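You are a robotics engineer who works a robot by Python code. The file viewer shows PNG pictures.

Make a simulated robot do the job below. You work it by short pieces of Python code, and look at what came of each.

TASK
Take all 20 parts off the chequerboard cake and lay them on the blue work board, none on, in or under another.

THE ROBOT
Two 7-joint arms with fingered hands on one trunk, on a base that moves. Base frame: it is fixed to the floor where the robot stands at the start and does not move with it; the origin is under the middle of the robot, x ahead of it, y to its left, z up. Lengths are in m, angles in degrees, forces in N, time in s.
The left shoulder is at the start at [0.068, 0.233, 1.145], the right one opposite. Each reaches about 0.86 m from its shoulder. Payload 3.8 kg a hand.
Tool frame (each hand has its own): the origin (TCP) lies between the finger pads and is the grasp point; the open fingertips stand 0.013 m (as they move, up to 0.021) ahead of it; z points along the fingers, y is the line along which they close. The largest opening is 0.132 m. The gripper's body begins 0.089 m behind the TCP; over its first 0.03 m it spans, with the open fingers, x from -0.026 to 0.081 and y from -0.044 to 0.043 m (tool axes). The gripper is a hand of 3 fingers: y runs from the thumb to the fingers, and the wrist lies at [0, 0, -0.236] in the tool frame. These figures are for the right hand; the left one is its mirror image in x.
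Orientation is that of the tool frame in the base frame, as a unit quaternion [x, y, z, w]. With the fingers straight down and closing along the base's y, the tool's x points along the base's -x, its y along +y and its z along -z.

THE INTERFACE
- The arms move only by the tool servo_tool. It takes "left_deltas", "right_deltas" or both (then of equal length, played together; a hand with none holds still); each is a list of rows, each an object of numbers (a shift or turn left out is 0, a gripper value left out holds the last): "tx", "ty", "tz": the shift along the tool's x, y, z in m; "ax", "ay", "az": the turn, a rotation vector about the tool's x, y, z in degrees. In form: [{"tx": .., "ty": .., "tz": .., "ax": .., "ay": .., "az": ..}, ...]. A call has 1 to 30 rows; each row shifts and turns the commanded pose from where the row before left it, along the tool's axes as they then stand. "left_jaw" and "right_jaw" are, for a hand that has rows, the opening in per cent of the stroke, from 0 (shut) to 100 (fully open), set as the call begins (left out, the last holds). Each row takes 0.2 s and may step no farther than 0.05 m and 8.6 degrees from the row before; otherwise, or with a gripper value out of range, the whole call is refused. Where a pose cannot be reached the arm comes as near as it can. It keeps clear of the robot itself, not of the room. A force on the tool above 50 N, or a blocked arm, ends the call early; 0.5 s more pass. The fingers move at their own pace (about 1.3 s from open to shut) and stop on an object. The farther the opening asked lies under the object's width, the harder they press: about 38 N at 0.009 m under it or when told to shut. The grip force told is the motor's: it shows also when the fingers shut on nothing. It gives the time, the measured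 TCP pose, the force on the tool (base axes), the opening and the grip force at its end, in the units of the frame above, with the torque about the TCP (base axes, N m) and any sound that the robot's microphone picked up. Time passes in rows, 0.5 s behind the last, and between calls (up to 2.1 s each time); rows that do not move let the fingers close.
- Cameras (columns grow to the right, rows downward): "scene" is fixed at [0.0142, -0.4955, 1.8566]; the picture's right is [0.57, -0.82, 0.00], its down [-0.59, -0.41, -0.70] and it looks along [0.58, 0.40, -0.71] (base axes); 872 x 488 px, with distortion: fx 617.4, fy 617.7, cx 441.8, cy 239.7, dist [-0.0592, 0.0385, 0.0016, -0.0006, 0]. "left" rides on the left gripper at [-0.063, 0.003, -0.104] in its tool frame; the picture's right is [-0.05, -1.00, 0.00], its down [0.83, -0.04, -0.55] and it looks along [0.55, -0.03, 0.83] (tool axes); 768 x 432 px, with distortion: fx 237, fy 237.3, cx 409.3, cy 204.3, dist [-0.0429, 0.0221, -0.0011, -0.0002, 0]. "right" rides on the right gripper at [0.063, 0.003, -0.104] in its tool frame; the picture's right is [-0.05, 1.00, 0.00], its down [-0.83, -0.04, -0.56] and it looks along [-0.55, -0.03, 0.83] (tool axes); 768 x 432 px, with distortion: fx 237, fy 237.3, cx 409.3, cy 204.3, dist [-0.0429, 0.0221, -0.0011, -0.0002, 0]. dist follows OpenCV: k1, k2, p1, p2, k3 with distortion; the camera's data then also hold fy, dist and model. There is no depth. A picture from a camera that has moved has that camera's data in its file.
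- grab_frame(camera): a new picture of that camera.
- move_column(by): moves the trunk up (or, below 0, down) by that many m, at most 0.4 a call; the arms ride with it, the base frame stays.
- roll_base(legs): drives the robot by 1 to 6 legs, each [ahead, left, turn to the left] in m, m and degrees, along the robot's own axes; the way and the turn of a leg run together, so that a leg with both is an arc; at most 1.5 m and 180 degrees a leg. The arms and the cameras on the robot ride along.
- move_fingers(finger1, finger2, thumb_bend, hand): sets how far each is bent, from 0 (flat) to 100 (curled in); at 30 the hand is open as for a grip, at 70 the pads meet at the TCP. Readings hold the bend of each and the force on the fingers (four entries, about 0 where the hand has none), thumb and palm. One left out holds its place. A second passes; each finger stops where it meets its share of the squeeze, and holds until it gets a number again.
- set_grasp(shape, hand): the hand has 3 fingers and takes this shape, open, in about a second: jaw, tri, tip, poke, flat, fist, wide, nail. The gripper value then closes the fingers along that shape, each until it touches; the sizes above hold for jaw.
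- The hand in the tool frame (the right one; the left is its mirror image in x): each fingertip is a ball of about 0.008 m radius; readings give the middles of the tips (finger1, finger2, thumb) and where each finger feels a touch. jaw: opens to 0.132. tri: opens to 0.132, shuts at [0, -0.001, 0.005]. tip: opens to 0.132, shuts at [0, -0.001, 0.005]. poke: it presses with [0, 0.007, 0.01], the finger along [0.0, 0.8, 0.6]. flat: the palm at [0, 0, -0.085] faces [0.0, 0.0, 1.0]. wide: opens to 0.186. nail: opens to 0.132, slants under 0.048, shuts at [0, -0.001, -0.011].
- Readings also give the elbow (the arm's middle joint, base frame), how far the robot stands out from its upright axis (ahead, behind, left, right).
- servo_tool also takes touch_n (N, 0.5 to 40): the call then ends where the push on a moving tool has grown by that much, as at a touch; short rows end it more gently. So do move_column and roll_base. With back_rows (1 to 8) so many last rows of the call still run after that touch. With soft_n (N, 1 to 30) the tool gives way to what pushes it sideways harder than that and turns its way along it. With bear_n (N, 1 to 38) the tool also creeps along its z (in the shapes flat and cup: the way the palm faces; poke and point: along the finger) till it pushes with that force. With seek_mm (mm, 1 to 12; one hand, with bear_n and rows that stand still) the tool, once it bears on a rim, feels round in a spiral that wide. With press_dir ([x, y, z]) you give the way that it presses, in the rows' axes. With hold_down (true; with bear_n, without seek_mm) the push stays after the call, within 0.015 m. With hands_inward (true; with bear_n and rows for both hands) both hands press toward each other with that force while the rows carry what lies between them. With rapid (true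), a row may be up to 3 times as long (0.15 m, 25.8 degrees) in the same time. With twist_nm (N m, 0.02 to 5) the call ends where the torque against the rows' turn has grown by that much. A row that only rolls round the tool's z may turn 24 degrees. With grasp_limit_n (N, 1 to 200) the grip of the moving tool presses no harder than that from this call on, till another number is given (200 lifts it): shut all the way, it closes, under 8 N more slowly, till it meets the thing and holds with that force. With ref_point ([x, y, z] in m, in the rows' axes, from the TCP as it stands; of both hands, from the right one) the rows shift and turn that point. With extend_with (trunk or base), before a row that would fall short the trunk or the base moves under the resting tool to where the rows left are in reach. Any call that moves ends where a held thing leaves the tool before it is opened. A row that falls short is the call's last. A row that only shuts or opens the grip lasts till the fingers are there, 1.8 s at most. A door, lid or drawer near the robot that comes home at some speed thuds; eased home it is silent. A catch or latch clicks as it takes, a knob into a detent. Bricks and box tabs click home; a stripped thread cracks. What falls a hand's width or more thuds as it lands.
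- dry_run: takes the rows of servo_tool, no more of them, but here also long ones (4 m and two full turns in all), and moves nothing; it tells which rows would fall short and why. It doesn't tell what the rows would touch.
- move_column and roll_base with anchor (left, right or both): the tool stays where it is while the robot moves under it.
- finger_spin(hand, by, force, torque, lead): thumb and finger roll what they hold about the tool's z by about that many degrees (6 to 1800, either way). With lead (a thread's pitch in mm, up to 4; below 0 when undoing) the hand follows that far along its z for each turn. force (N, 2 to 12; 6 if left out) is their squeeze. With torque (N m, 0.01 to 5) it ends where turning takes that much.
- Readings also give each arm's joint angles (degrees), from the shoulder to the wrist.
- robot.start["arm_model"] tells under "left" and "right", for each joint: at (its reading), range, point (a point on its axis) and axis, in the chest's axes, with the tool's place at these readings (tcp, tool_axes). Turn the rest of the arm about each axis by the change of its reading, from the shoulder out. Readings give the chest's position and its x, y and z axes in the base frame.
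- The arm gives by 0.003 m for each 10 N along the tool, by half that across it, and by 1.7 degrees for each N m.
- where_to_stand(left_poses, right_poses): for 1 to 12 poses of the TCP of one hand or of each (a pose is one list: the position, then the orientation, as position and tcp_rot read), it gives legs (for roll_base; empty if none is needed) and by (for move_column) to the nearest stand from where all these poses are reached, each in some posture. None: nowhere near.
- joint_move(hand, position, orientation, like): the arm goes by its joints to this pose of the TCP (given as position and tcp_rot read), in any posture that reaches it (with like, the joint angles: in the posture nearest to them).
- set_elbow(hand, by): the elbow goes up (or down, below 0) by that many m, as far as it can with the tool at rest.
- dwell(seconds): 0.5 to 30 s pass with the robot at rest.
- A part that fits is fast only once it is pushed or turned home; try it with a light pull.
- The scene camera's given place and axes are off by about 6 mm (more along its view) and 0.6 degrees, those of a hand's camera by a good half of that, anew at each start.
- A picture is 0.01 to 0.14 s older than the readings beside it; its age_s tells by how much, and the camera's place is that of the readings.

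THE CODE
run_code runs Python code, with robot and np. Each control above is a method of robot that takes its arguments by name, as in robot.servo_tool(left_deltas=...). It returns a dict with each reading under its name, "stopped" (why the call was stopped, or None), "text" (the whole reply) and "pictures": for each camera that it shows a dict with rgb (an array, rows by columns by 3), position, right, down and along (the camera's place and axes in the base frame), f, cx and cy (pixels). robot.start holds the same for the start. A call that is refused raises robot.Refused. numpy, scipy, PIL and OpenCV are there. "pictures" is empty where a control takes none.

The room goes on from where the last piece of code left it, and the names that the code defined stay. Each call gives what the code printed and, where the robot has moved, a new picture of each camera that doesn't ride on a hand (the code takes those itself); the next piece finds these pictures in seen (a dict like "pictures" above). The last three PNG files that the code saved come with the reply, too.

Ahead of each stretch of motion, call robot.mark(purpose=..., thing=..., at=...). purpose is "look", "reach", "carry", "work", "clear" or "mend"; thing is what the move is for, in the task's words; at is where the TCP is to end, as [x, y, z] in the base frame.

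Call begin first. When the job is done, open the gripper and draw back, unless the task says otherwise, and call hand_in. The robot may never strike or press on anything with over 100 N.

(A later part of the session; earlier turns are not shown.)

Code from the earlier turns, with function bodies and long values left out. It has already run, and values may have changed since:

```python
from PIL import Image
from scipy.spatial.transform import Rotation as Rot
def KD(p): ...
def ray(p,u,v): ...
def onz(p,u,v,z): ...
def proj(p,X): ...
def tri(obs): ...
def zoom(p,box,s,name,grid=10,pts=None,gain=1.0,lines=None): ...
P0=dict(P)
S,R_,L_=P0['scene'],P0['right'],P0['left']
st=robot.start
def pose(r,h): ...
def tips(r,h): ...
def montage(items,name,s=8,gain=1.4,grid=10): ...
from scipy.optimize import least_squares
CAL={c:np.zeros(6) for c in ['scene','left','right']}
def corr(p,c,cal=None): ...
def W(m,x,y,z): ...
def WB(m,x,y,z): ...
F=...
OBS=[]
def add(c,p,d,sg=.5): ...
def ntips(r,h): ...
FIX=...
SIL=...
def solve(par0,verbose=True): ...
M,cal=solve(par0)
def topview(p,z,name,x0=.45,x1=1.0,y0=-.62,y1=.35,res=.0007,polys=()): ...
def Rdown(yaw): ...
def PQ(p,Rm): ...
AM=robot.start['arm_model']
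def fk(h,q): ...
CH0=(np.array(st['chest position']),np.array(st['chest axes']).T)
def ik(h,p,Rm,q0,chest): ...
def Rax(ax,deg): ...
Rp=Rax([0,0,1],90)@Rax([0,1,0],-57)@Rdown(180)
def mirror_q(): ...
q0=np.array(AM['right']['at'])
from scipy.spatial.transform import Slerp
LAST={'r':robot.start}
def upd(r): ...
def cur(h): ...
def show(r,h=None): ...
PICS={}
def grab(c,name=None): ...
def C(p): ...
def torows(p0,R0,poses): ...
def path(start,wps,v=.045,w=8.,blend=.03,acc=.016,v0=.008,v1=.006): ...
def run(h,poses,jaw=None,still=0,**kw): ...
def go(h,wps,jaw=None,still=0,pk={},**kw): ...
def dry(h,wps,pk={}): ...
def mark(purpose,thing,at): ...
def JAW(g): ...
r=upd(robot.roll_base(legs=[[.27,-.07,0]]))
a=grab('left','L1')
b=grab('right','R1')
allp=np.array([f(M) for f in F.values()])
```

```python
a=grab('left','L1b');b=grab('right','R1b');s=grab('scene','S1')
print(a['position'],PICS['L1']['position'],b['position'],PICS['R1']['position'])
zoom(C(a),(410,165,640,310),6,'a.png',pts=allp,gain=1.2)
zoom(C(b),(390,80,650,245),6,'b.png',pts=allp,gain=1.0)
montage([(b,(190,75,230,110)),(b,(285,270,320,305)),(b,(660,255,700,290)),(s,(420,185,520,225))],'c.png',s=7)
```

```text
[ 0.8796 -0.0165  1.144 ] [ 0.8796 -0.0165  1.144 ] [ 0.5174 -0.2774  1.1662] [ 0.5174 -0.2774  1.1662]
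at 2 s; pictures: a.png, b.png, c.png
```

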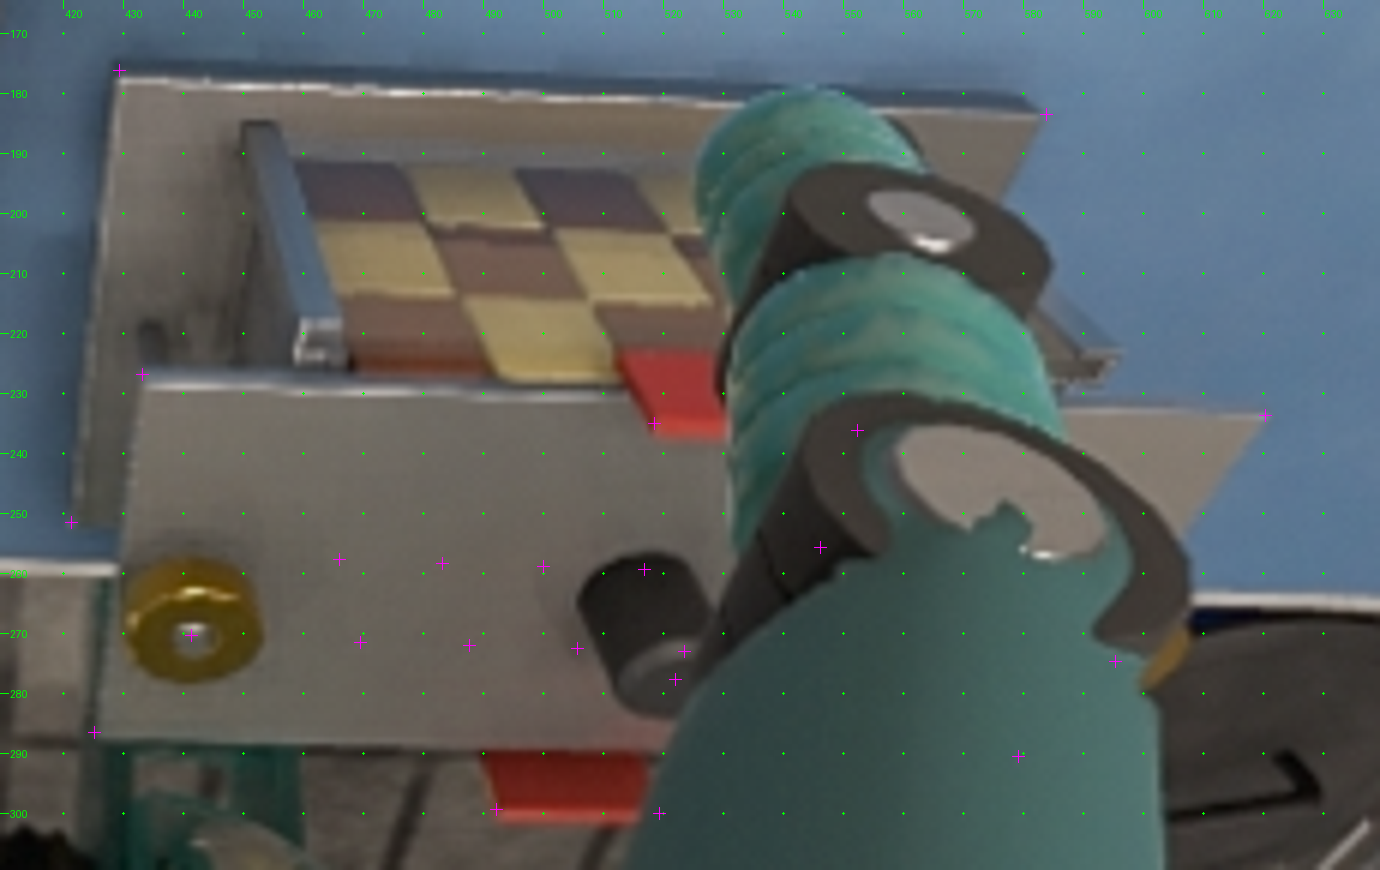

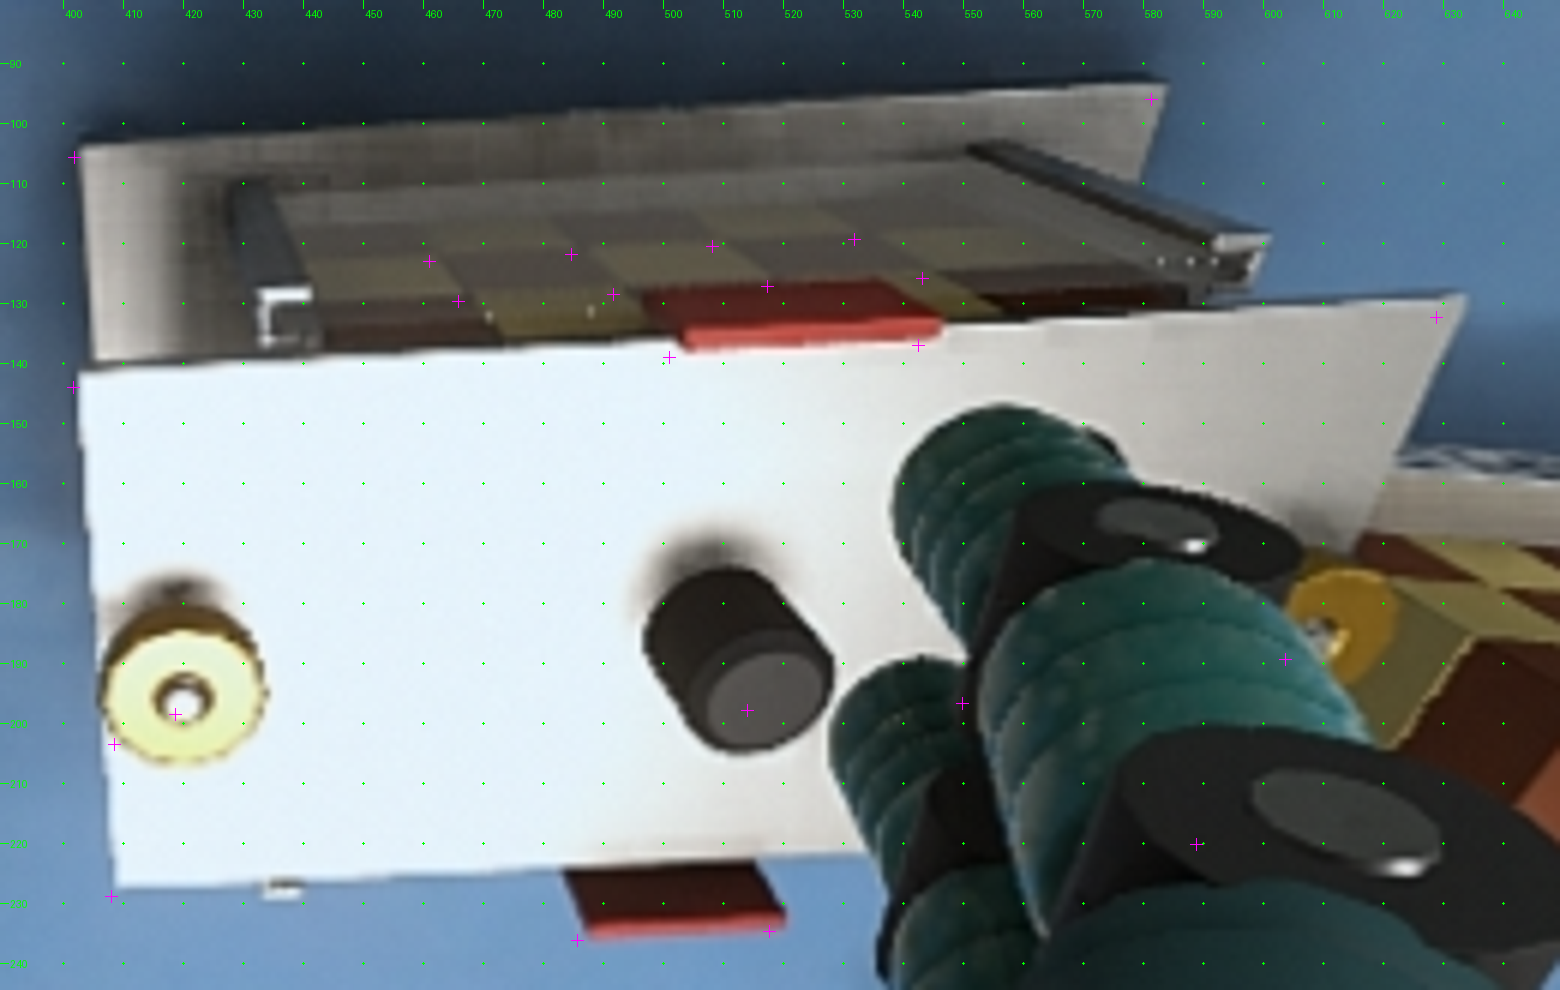

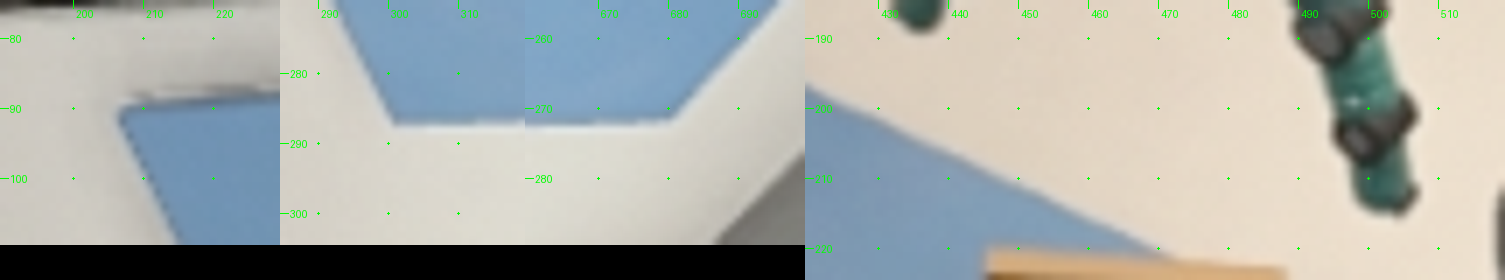

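```python
add('left',a,dict(base_farL=(429,177.7),base_farR=(583.7,183.7),base_nearL=(422,252.3),lid_farL=(433.3,228.7),lid_farR=(620.5,234),lid_nearL=(425.8,288),studL=(441.6,271),tabF_L=(518.5,236.2),tabN_L=(492.7,300.8)))
add('right',b,dict(base_nearR=(402.6,104),base_nearL=(584.3,93.3),lid_nearR=(402.4,142),lid_nearL=(634,128.5),lid_farR=(408.6,227.5),studR=(420,196.6),knobtop=(517,195.3),studL=(610,187),
  tabN_R=(503.3,136.8),tabN_L=(546.3,134),tabF_R=(487.5,235),tabF_L=(520.5,233),board_nearR=(206.3,90.7),board_farR=(301,287.3),board_farL=(680,271.7)))
rr=LAST['r'];TL1=ntips(rr,'left');TR1=ntips(rr,'right')
FIX+=[('scene',s,TL1[2],502,211.3,1.),('scene',s,TL1[1],436,185.8,.8)]
def solve(par0,verbose=True):
    keys=list(par0); pics=[]
    for o in OBS:
        if o[0]!='scene' and not any(o[1] is q for q in pics): pics.append(o[1])
    ids={id(p):i for i,p in enumerate(pics)};n=len(keys)
    x0=np.r_[[par0[k] for k in keys],CAL['scene'],CAL['left'],CAL['right'],np.zeros(6*len(pics))]
    def un(x): return dict(zip(keys,x[:n])),{'scene':x[n:n+6],'left':x[n+6:n+12],'right':x[n+12:n+18]},x[n+18:].reshape(-1,6)
    def res(x,rep=False):
        m,cal,nz=un(x);out=[];cache={}
        def cp(p,c,noise=True):
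            key=(id(p),noise)
            if key not in cache: cache[key]=corr(p,c,{c:cal[c]+(nz[ids[id(p)]] if noise and id(p) in ids else 0)})
            return cache[key]
        for c,p,k,u,v,sg in OBS:
            e=(proj(cp(p,c),F[k](m))[0]-(u,v));out+=list(e/sg)
            if rep and np.abs(e/sg).max()>2.5: print(c,k,e)
        for c,p,X,u,v,sg in FIX:
            e=(proj(cp(p,c),X)[0]-(u,v));out+=list(e/sg)
            if rep and np.abs(e/sg).max()>2: print('fix',c,e)
        for c,p,X,uv in SIL:
            for u,v in uv:
                o,d=ray(cp(p,c,False),u,v);out.append((np.linalg.norm(np.cross(X-o,d))-m['rt'])/.0009)
        out+=list(cal['scene']/[.004,.004,.008,.007,.007,.007])
        for c in('left','right'): out+=list(cal[c]/[.0025,.0025,.004,.004,.004,.004])
        out+=list((nz/[.0007,.0007,.0007,.0025,.0025,.0025]).ravel())
        out+=[(m[k]-par0[k])/.1 for k in keys]
        return np.array(out)
    s=least_squares(res,x0,loss='soft_l1',f_scale=2,x_scale=.001,max_nfev=25)
    m,cal,nz=un(s.x)
    if verbose:
        res(s.x,True)
        sd=np.sqrt(np.diag(np.linalg.inv(s.jac.T@s.jac)))
        print('cost',s.cost,len(s.fun)); print({k:(round(float(m[k]),4),round(float(d),4)) for k,d in zip(keys,sd)}); print(cal);print(nz)
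    for p,z in zip(pics,nz): p['nz']=z
    return m,cal
def C(p): return corr(p,p['cam'],{p['cam']:CAL[p['cam']]+p.get('nz',0)})
for c in P0: P0[c]['cam']=c
M,cal=solve(M); CAL.update(cal)
def circ(c,r,n=24):
    t=np.linspace(0,2*np.pi,n+1);q=np.array(c)+np.c_[r*np.cos(t),r*np.sin(t),0*t];return list(zip(q[:-1],q[1:]))
def montage2(items,name,s=8,gain=1.2,grid=10,**kw):
    ims=[]
    for p,box in items:
        zoom(C(p),box,s,'_t.bmp',gain=gain,grid=grid,**kw); ims.append(Image.open('_t.bmp').copy())
    o=Image.new('RGB',(sum(i.width for i in ims),max(i.height for i in ims)));x=0
    for i in ims:o.paste(i,(x,0));x+=i.width
    o.save(name)
ln=[]
for sg in(1,-1):
    for dz in(0,.012): ln+=circ(W(M,0,sg*M['s'],M['lz']+dz),.014)
montage2([(a,(422,250,462,290)),(b,(400,172,440,212)),(R_,(370,315,400,345))],'a.png',s=13,lines=ln)
ln=circ(W(M,0,0,M['lz']),.011)+circ(W(M,0,0,M['kz']-.002),.011)
montage2([(a,(498,250,538,290)),(b,(492,168,532,208)),(R_,(425,313,455,345))],'b.png',s=13,lines=ln)
```

```text
scene x31 [-0.4212 -1.3008]
right studL [-1.6291  0.0424]
cost 51.431165238699705 276
{'cx': (0.6513, 0.0006), 'cy': (-0.1708, 0.0005), 'yaw': (0.009, 0.002), 'ba': (0.0745, 0.0003), 'bb': (0.1143, 0.0003), 'bz': (0.8429, 0.001), 'la': (0.0547, 0.0003), 'lb': (0.1138, 0.0003), 'lz': (0.9319, 0.0008), 's': (0.0994, 0.0004), 'sz': (0.9488, 0.0008), 'kz': (0.9563, 0.0009), 'ta': (0.0596, 0.0002), 'tb': (0.0197, 0.0002), 'tz': (0.9467, 0.0008), 'w': (0.0285, 0.0002), 'h': (0.0289, 0.0005), 'ca': (0.0563, 0.0007), 'Bx0': (0.5463, 0.0008), 'Bx1': (0.9454, 0.0017), 'By0': (-0.5395, 0.0015), 'By1': (0.2782, 0.0015), 'Bz': (0.8288, 0.0014), 'Byaw': (0.0091, 0.0019), 'Tx0': (0.5311, 0.001), 'Tx1': (1.1902, 0.0034), 'Ty0': (-0.6098, 0.0019), 'Ty1': (0.3377, 0.002), 'Tz': (0.8213,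 0.0017), 'rt': (0.0078, 0.0003)}
{'scene': array([ 0.0034, -0.0006,  0.0012,  0.0008,  0.005 , -0.0052]), 'left': array([ 0.0033,  0.0001, -0.001 ,  0.0007, -0.0026,  0.0019]), 'right': array([ 0.0032, -0.0001,  0.0034,  0.0021,  0.0006, -0.0002])}
[[ 0.0004 -0.     -0.0005  0.0007  0.0017 -0.    ]
 [-0.      0.001  -0.0002 -0.0008 -0.0006 -0.0017]
 [ 0.0001  0.0002  0.0001 -0.0006 -0.0006  0.002 ]
 [-0.0003  0.0005  0.001  -0.0006 -0.0021  0.0015]]
at 2 s; pictures: a.png, b.png
```

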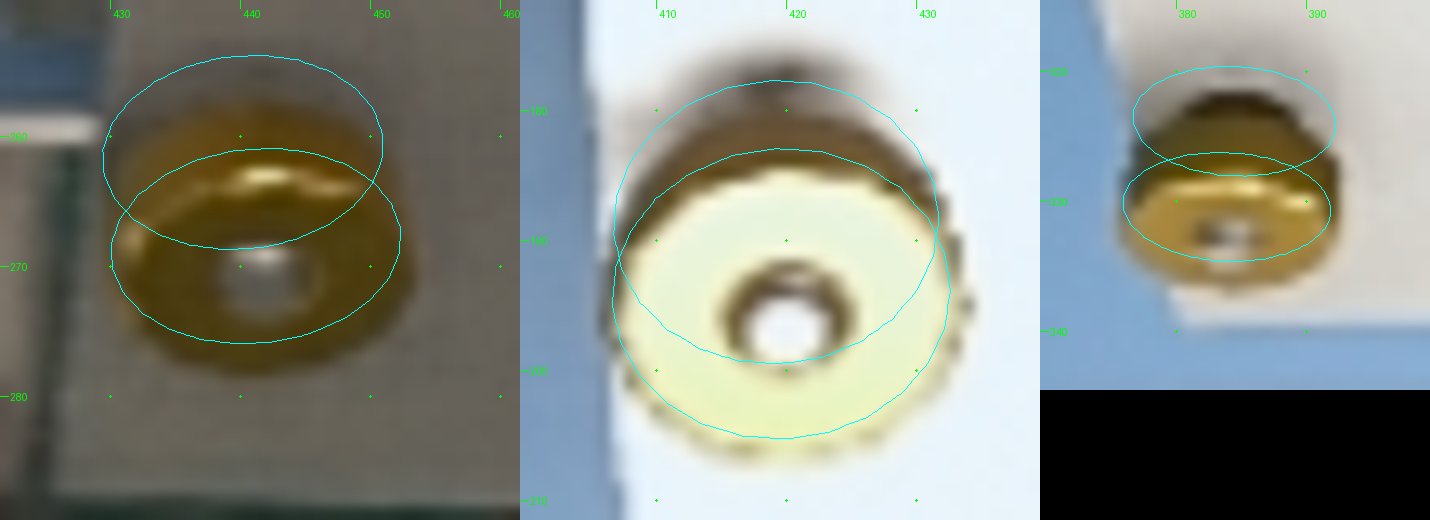

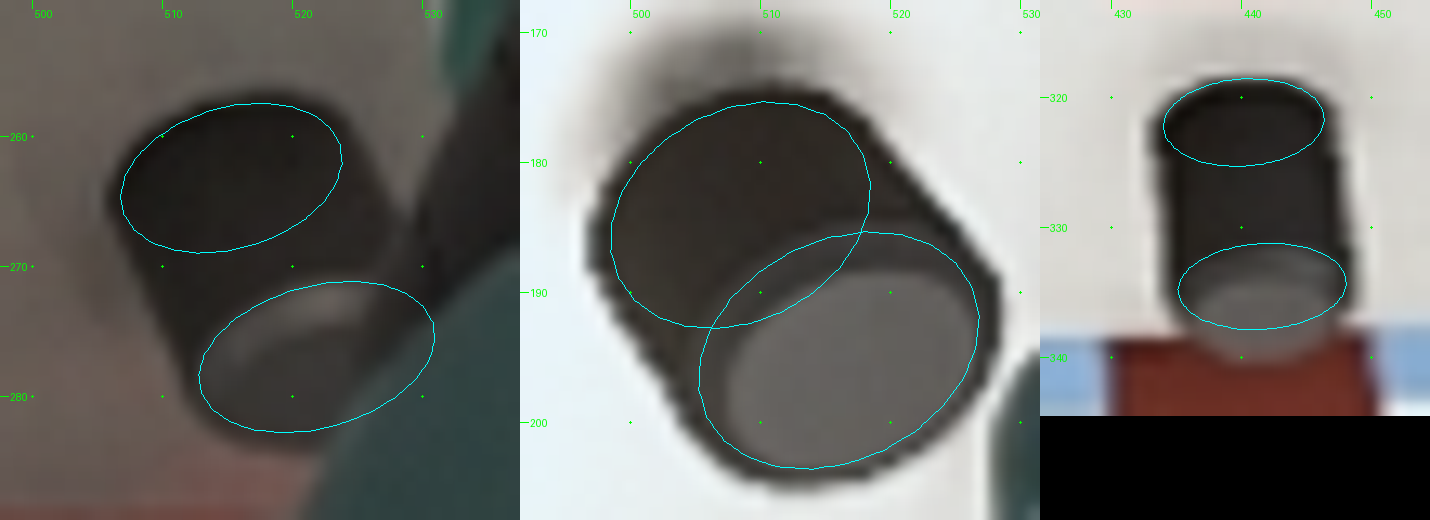

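```python
def chest():
    r=LAST['r'];return np.array(r['chest position']),np.array(r['chest axes']).T
nutL=W(M,0,M['s'],.948);nutR=W(M,0,-M['s'],.948)
tgt=nutR+[0,0,.085]
q1,e,el=ik('right',tgt,Rdown(170),mirror_q(),chest());print(q1,e,el)
mark('reach','right nut',nutR)
r=upd(robot.set_grasp(shape='tip',hand='right'));print(r['right_fingertips'],r['right_bend'])
pq=PQ(tgt,Rdown(170))
r=upd(robot.joint_move(hand='right',position=pq[:3],orientation=pq[3:],like=[float(x) for x in q1]));show(r)
b=grab('right','R2')
zoom(C(b),(0,0,768,432),2,'b.png',grid=0,pts=np.array([f(M) for f in F.values()]),gain=1.2)
```

```text
[137.  82. -96. 126. -63.  83.  78.] 0.0 [ 0.52 -0.54  1.29]
[[0.0124, 0.0731, 0.0056], [-0.0121, 0.074, 0.0054], [0.0003, -0.0754, 0.0038]] [30.0, 30.0, 30.0]
left p [ 0.814  -0.0197  1.0408] z [ 0.    -0.002 -1.   ] yaw 90.2 F [-0.3, 0.2, 0.3] gap 0.1321 grip 0.0 ff [0.1, 0.0, 0.1, 0.0, 0.0, 0.1] q [127.0, 43.4, -86.4, 76.3, -68.3, 90.9, -30.7]
right p [ 0.6525 -0.2698  1.0335] z [-0.002 -0.001 -1.   ] yaw 169.9 F [-0.4, 0.3, -0.3] gap 0.1321 grip 0.0 ff [0.0, 0.0, 0.0, 0.0, 0.0, 0.1] q [138.4, 82.0, -98.8, 125.5, -63.1, 82.3, 77.1]
   None ['time: 7.5']
at 7 s; pictures: scene, b.png
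```

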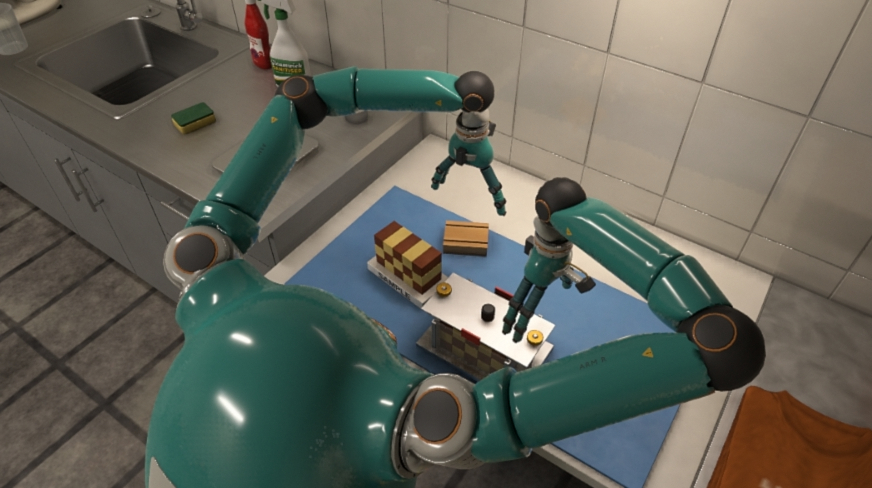

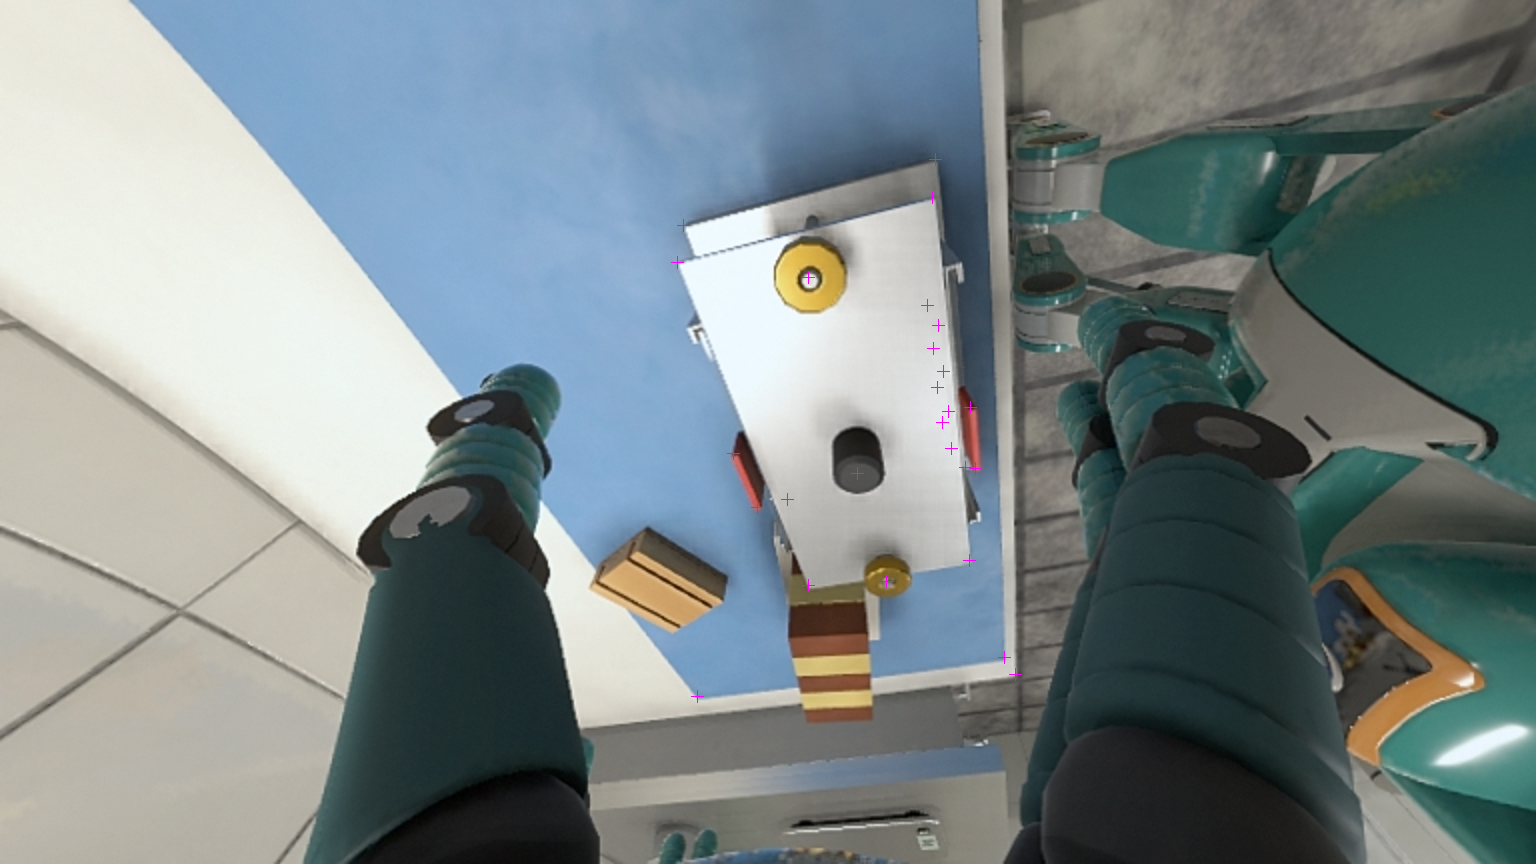

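```python
def go2(pl,pr,jl=None,jr=None,still=0,**kw):
    rl=torows(*cur('left'),pl);rr_=torows(*cur('right'),pr);n=max(len(rl),len(rr_))+still
    rl+=[dict(tx=0.)]*(n-len(rl));rr_+=[dict(tx=0.)]*(n-len(rr_))
    for i in range(0,n,30):
        a=dict(left_deltas=rl[i:i+30],right_deltas=rr_[i:i+30])
        if i==0:
            if jl is not None:a['left_jaw']=float(jl)
            if jr is not None:a['right_jaw']=float(jr)
        r=upd(robot.servo_tool(**a,**kw))
        if r['stopped']:break
    return r
mark('reach','left nut and right nut',nutL)
r=upd(robot.set_grasp(shape='tip',hand='left'))
RL=Rdown(135);RR=Rdown(170)
pl=path(cur('left'),[(nutL+[0,0,.065],RL),(nutL,RL)],blend=.035)
pr=path(cur('right'),[(nutR,RR)],v=.02,acc=.005,v0=.003,v1=.003)
print(len(pl),len(pr))
r=go2(pl,pr,JAW(.044),JAW(.044));show(r)
print(r['right_fingertips'],r['left_fingertips'])
a=grab('left','L3');b=grab('right','R3')
allp=np.array([f(M) for f in F.values()])
zoom(C(a),(200,60,620,330),3,'a.png',grid=0,pts=allp,gain=1.2)
zoom(C(b),(200,60,620,330),3,'b.png',grid=0,pts=allp,gain=1.2)
```

```text
10 9
left p [ 0.6513 -0.0688  0.9468] z [ 0.001  0.003 -1.   ] yaw 134.9 F [-0.4, 0.1, 0.3] gap 0.0438 grip 0.0 ff [0.0, 0.0, 0.0, 0.0, 0.0, 0.1] q [129.9, 42.8, -94.1, 113.2, -71.6, 71.2, 47.2]
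right p [ 0.6512 -0.2715  0.9485] z [-0.004  0.002 -1.   ] yaw 170.2 F [0.0, 1.0, -0.6] gap 0.0444 grip 0.1 ff [0.0, 0.0, 0.1, 0.0, 0.1, 0.1] q [129.4, 79.8, -103.8, 130.0, -74.7, 72.1, 80.8]
   None ['time: 10.8', "left joints allow a turn about the tool's z of: [220.0, -170.0]", "right joints allow a turn about the tool's z of: [90.0, -250.0]"]
[[0.0126, 0.0295, 0.0048], [-0.0123, 0.0303, 0.0048], [0.0011, -0.0306, 0.0041]] [[-0.0127, 0.0296, 0.0049], [0.0123, 0.029, 0.0054], [0.0, -0.031, 0.0042]]
at 11 s; pictures: scene, a.png, b.png
```

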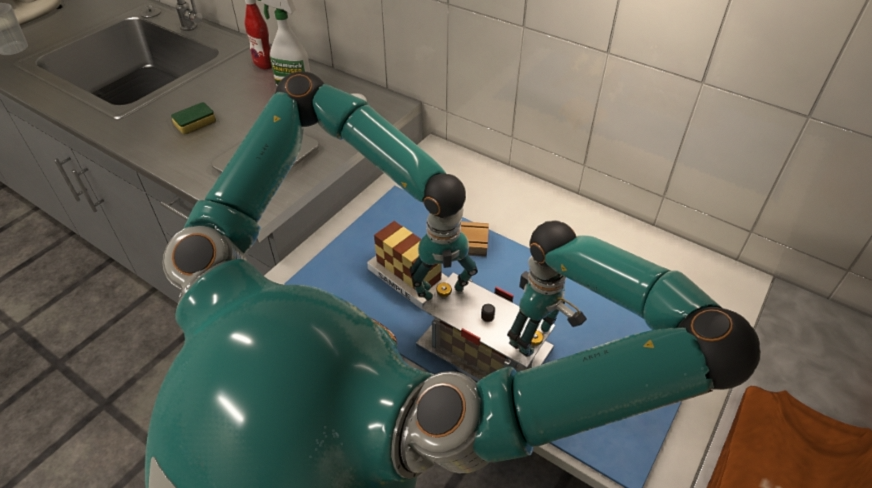

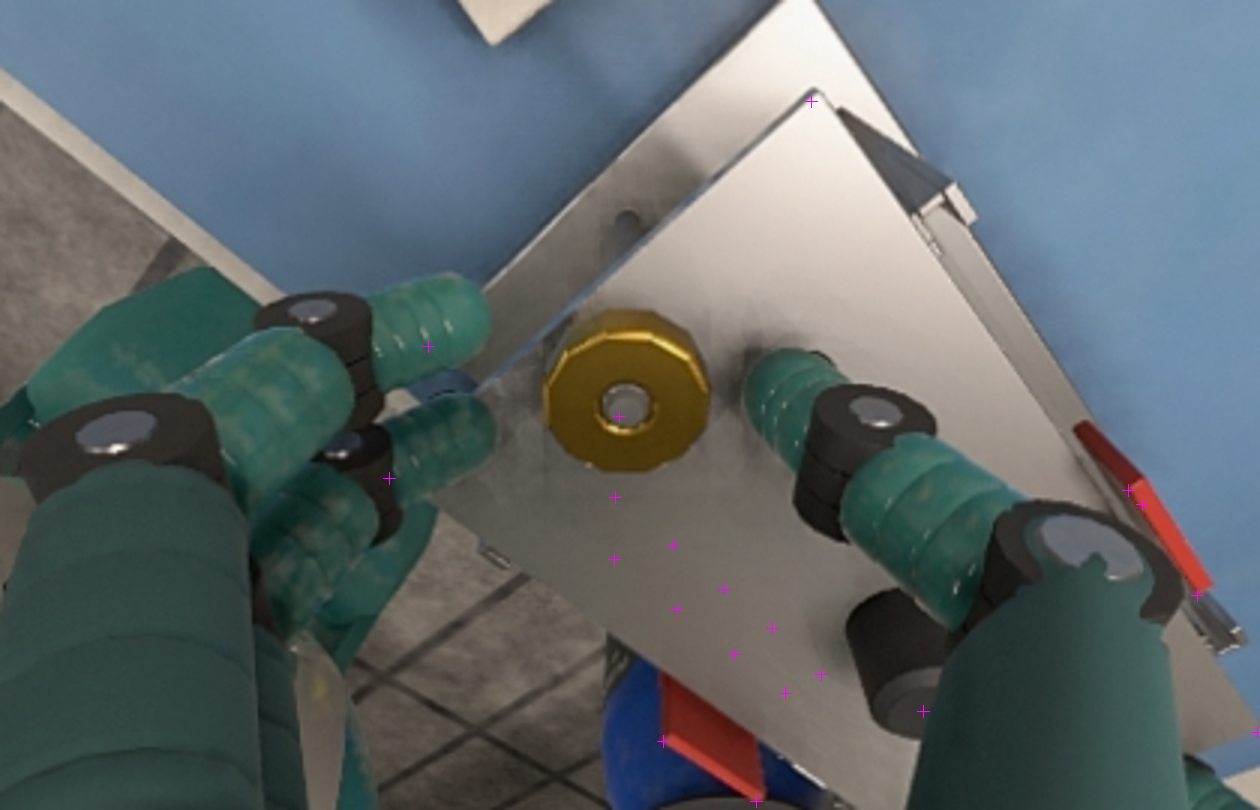

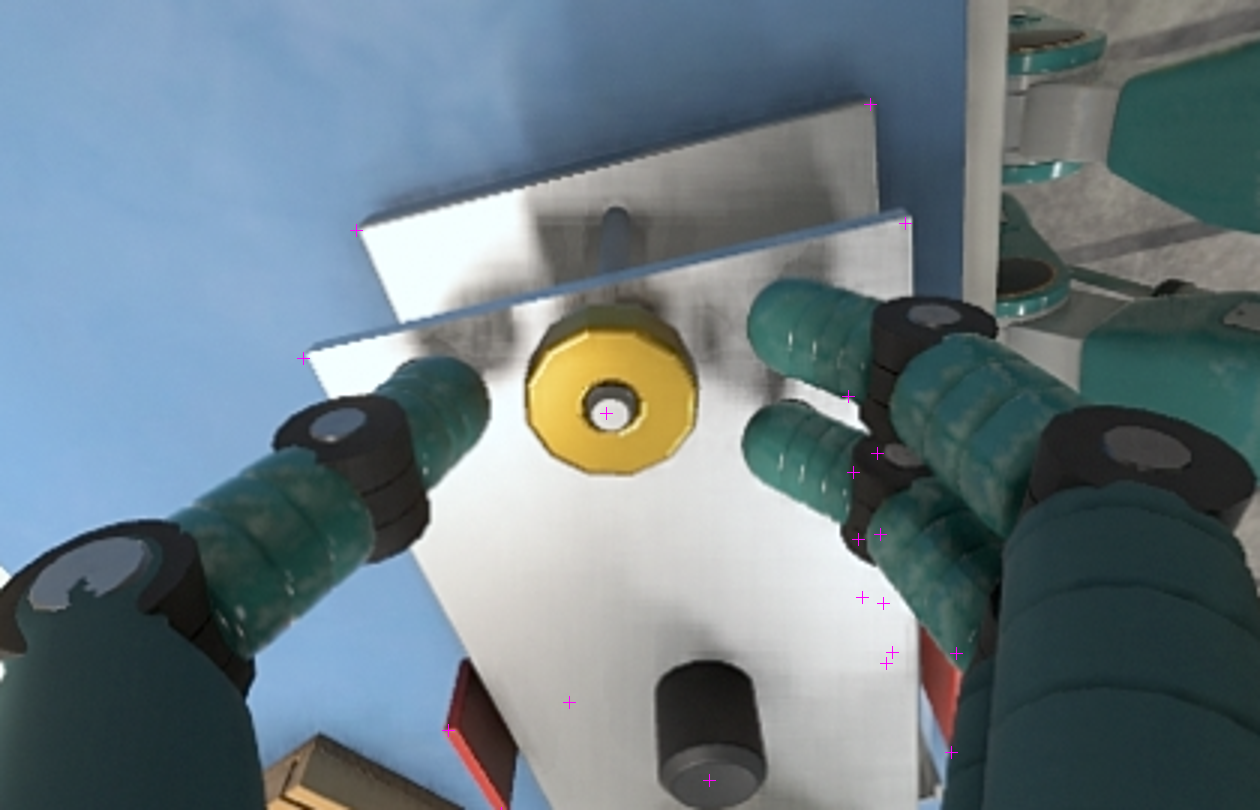

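```python
mark('work','right nut',nutR+[0,0,.003])
r=upd(robot.finger_spin(hand='right',by=-720,lead=-1.5,force=7));show(r,'right')
print(r['right_fingertips'])
b2=grab('right','R4')
def nutlines(c,z): return circ([c[0],c[1],z],.015)+circ([c[0],c[1],z-.009],.015)
montage2([(PICS['R3'],(340,130,490,260)),(b2,(340,130,490,260))],'b.png',s=5,lines=nutlines(nutR,.947))
```

```text
right p [ 0.6519 -0.2704  0.9516] z [ 0.006  0.002 -1.   ] yaw -10.0 F [-0.5, 0.9, 0.1] gap 0.0326 grip 0.1 ff [0.0, 0.0, 0.1, 0.0, 0.0, 0.0] q [84.3, 72.7, -47.2, 129.6, -83.2, 99.7, -93.5]
   None ['time: 60.0', 'fingers rolled: -720.0', 'strokes: 5']
[[0.0116, 0.0239, 0.0059], [-0.0116, 0.0234, 0.0058], [0.0001, -0.0264, 0.0048]]
at 60 s; pictures: scene, b.png
```

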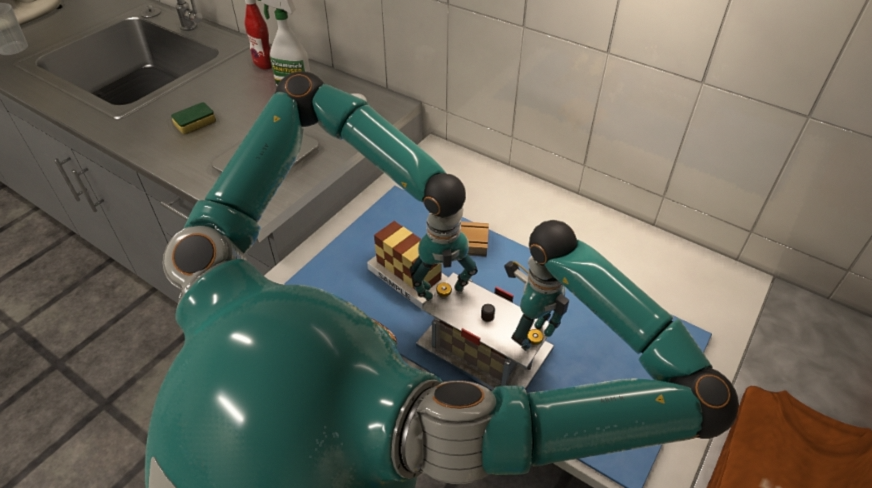

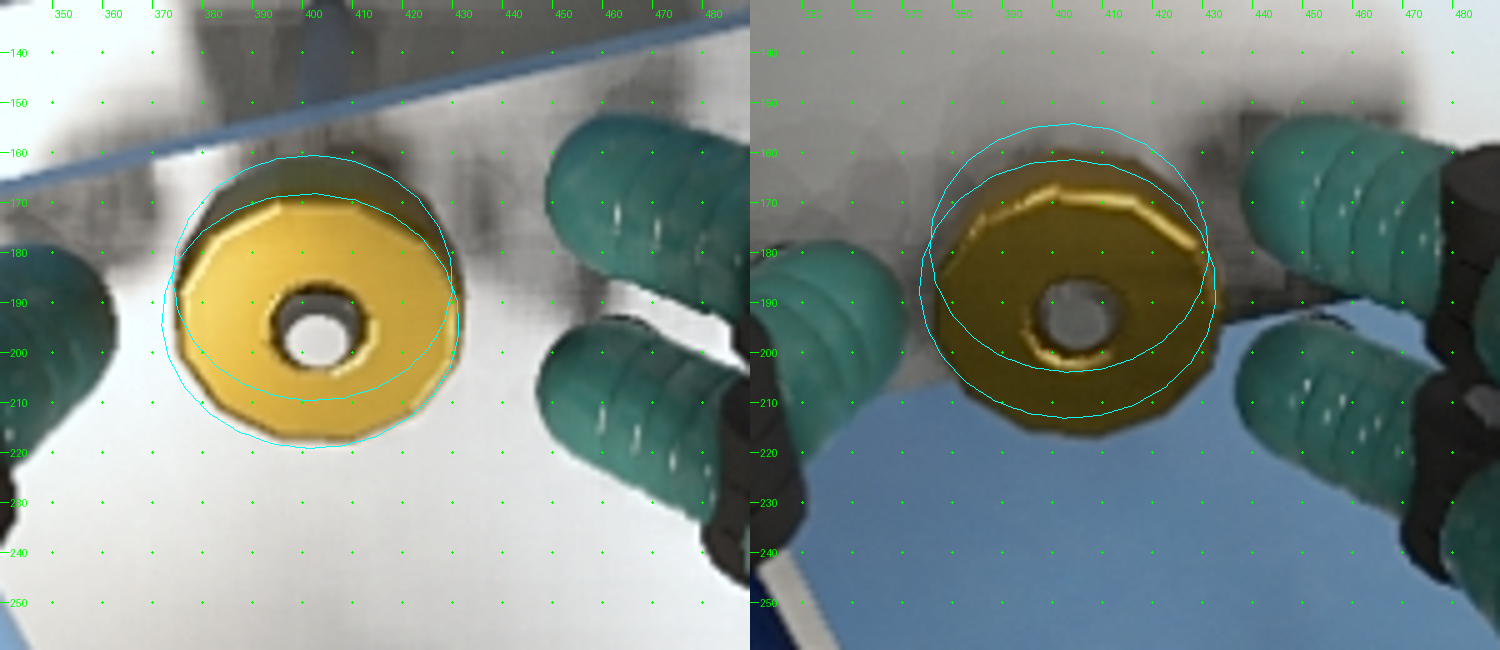

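```python
import time
t0=time.time()
mark('work','right nut',nutR+[0,0,.0105])
r=upd(robot.finger_spin(hand='right',by=-1800,lead=-1.5,force=7));show(r,'right')
print(r['right_fingertips'],time.time()-t0)
b3=grab('right','R5')
montage2([(PICS['R4'],(340,130,490,260)),(b3,(340,130,490,260))],'b.png',s=5,lines=nutlines(nutR,.9575))
```

```text
right p [ 0.6517 -0.2716  0.9588] z [ 0.016  0.009 -1.   ] yaw 50.7 F [0.0, -0.7, -0.7] gap 0.023 grip 7.1 ff [2.7, 3.2, 0.0, 0.0, 5.7, 0.1] q [81.5, 71.5, -42.9, 129.6, -83.5, 102.0, -154.2]
   it has come off its thread and is still held ['time: 129.5', 'fingers rolled: -960.0', 'strokes: 6', 'stopped: it has come off its thread and is still held']
[[0.0122, 0.0176, 0.0055], [-0.0117, 0.0172, 0.0055], [0.0, -0.0224, 0.0048]] 182.91654515266418
at 130 s; pictures: scene, b.png
```

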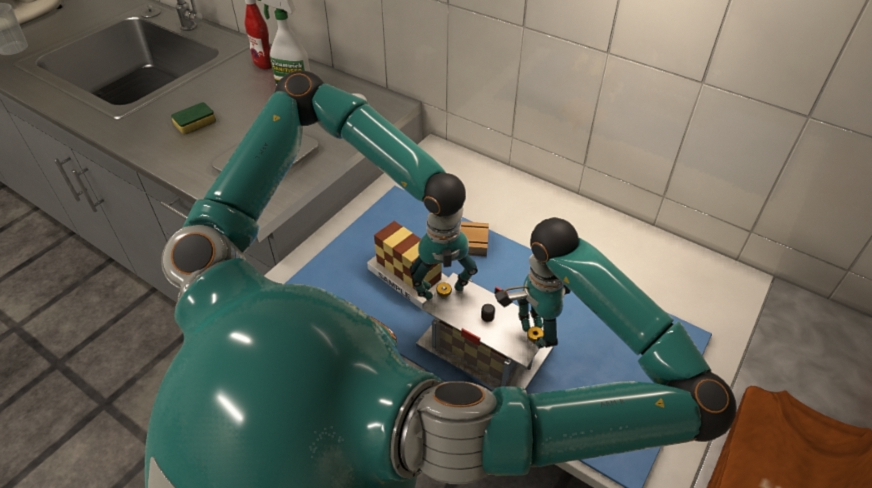

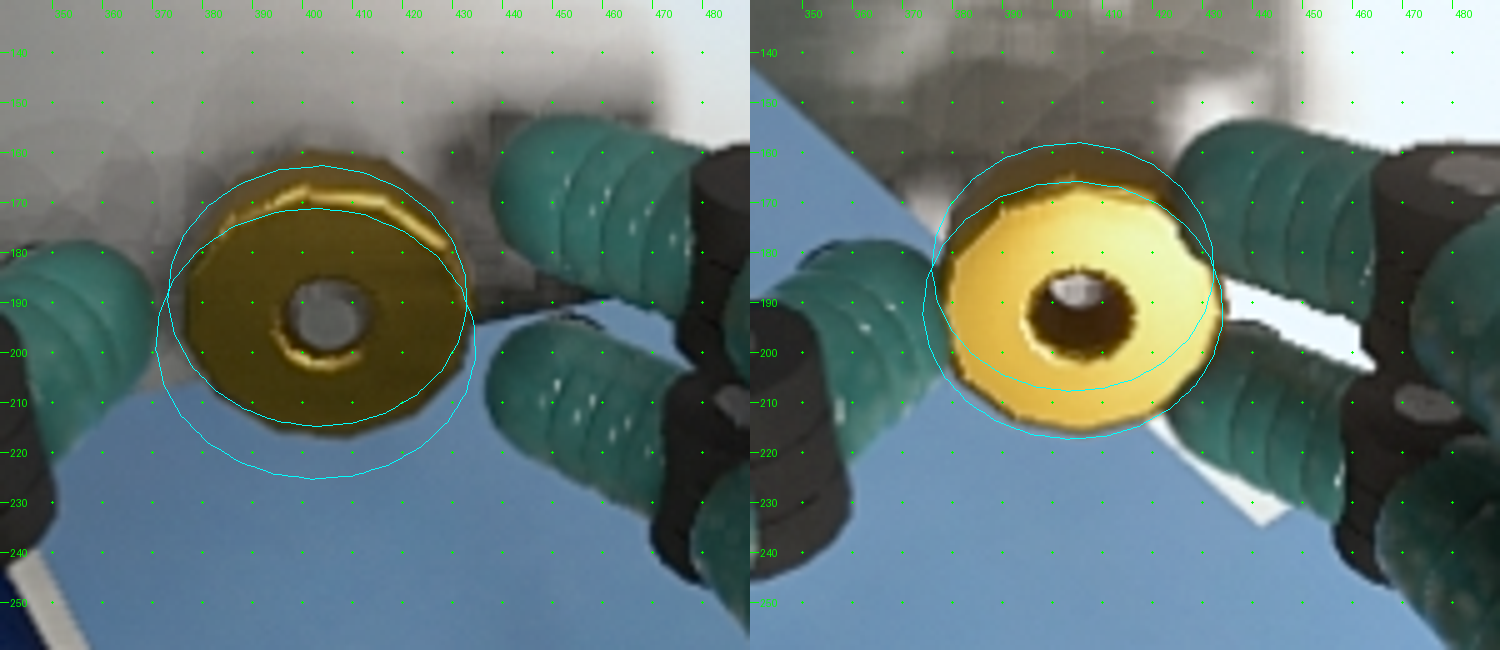

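```python
p,Rm=cur('right');spot=np.array([.772,-.318,.846])
mark('carry','right nut',spot)
Rn=Rdown(-90)
wps=[(np.array([nutR[0],nutR[1],.99]),Rdown(50)),(np.array([.772,-.33,.985]),Rdown(-60)),(spot+[0,0,.06],Rn),(spot+[0,0,.006],Rn)]
dry('right',wps,pk=dict(blend=[.012,.04,.03],v0=.004,acc=.012))
r=go('right',wps,pk=dict(blend=[.012,.04,.03],v0=.004,acc=.012));show(r,'right')
if not r['stopped']:
    r=upd(robot.servo_tool(right_deltas=[dict(tz=.002)]*5,touch_n=2.));show(r,'right')
b=grab('right','R6')
zoom(C(b),(0,0,768,432),2,'b.png',grid=0,pts=allp,gain=1.2)
```

```text
24 every row is in reach
right fingertips at the last pose, as now bent (base frame): [[0.785, -0.333, 0.846], [0.761, -0.332, 0.846], [0.773, -0.295, 0.847]]
right p [ 0.774 -0.316  0.852] z [ 0.004  0.004 -1.   ] yaw -89.8 F [0.8, 0.4, 0.2] gap 0.0216 grip 37.9 ff [19.0, 15.6, 0.1, 0.0, 33.0, 0.1] q [80.3, 66.9, -59.6, 101.5, -96.1, 87.9, -38.2]
   None ['time: 135.0', "right joints allow a turn about the tool's z of: [210.0, -130.0]"]
right p [ 0.7727 -0.3161  0.8457] z [ 0.004  0.004 -1.   ] yaw -89.8 F [0.7, -0.5, -0.2] gap 0.0215 grip 37.6 ff [19.3, 15.6, 0.1, 0.1, 32.9, 0.0] q [79.7, 66.8, -59.9, 101.6, -96.7, 87.3, -38.2]
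   stopped in row 5 (right hand): the force on the tool changed by as much as was asked; the commanded pose now lies on the row's line, as far along as the tool got ['time: 136.6', "right joints allow a turn about the tool's z of: [210.0, -130.0]", "stopped in row 5 (right hand): the force on the tool changed by as much as was asked; the commanded pose now lies on the row's line, as far along as the tool got"]
at 137 s; pictures: scene, b.png
```

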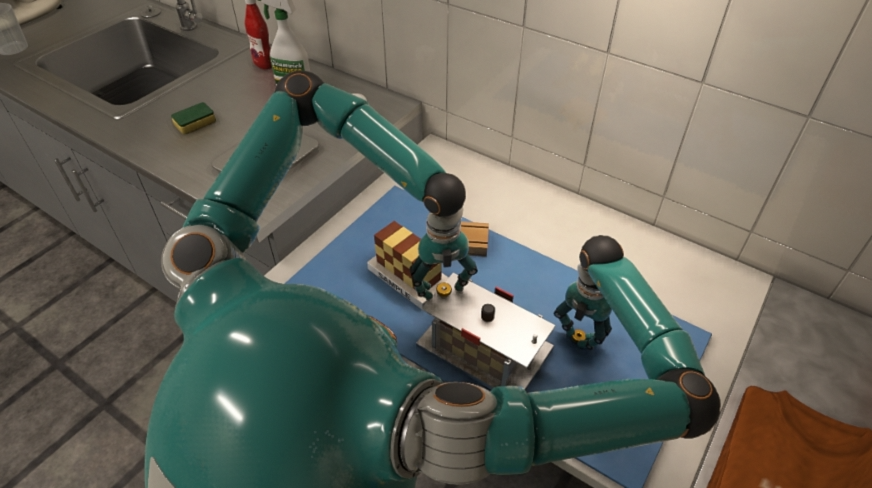

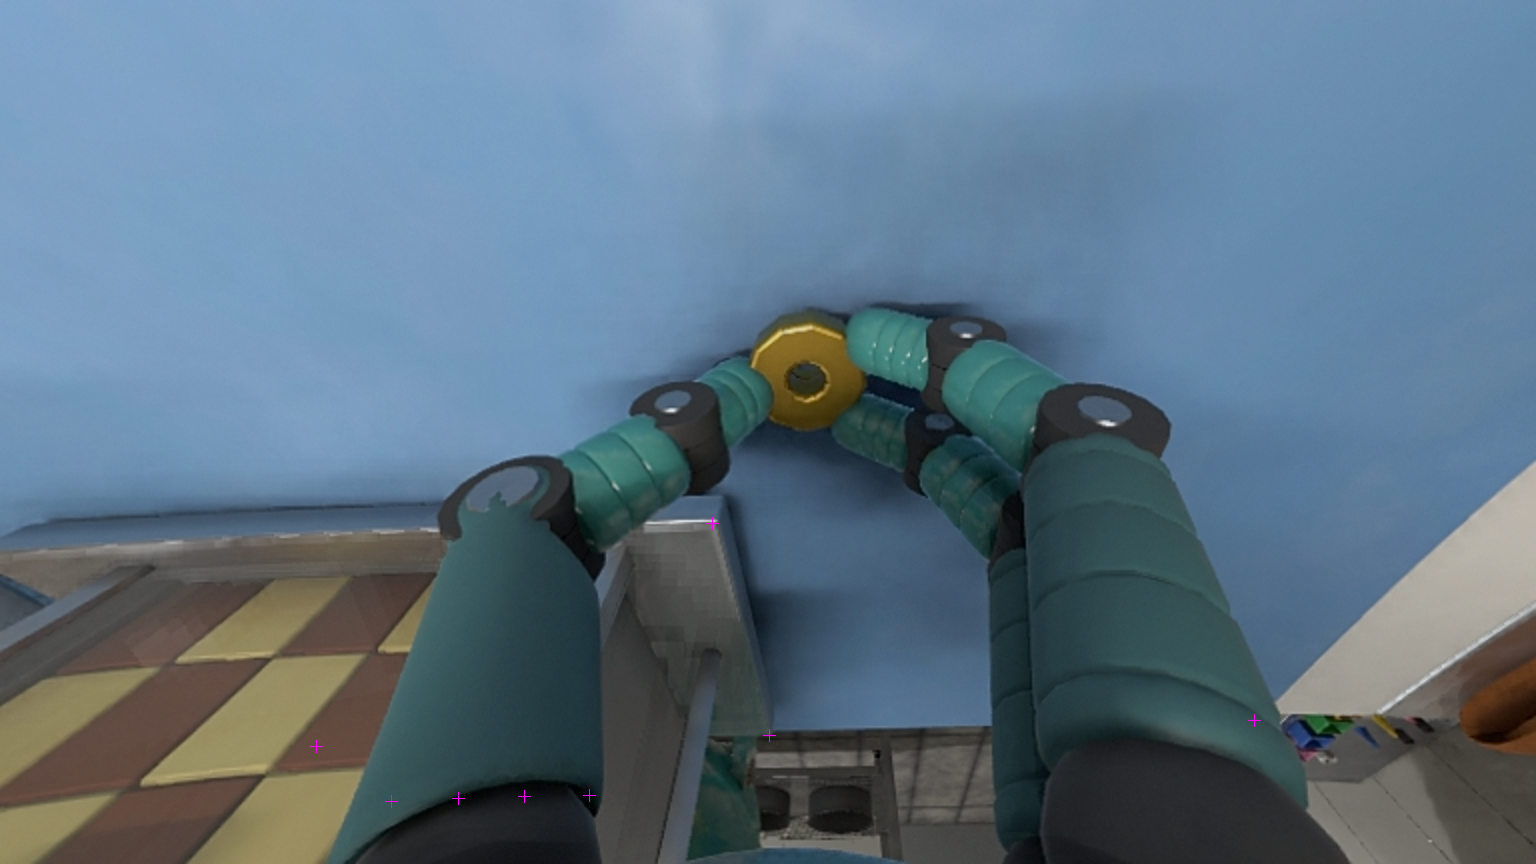

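```python
p,Rm=cur('right');wait=np.array([.72,-.35,1.0])
mark('clear','right nut',wait)
poses=[(p,Rm)]*2+path((p,Rm),[(p+[0,0,.09],Rdown(-100)),(wait,Rdown(-160))],blend=.04)
r=run('right',poses,JAW(.042));show(r,'right')
mark('work','left nut',nutL+[0,0,.01])
r=upd(robot.finger_spin(hand='left',by=-1800,lead=-1.5,force=7));show(r,'left')
a=grab('left','L5');b=grab('right','R7')
montage2([(PICS['L3'],(330,130,480,260)),(a,(330,130,480,260))],'a.png',s=5)
zoom(C(b),(0,0,768,432),2,'b.png',grid=0,pts=allp,gain=1.2)
```

```text
right p [ 0.7207 -0.3496  0.9999] z [-0.006 -0.008 -1.   ] yaw -160.4 F [-0.7, 0.3, 0.4] gap 0.0413 grip 0.0 ff [0.0, 0.0, 0.0, 0.0, 0.0, 0.0] q [89.6, 80.8, -50.4, 111.6, -79.5, 101.5, 34.4]
   None ['time: 140.8', "right joints allow a turn about the tool's z of: [140.0, -200.0]"]
left p [ 0.6512 -0.0711  0.9514] z [ 0.007 -0.004 -1.   ] yaw -127.4 F [-0.1, 0.9, -0.2] gap 0.0331 grip 0.1 ff [0.1, 0.0, 0.0, 0.1, 0.1, 0.0] q [112.2, 40.9, -73.7, 112.8, -82.2, 88.6, 148.8]
   None ['time: 204.0', 'fingers rolled: -819.0', 'strokes: 6']
at 204 s; pictures: scene, a.png, b.png
```

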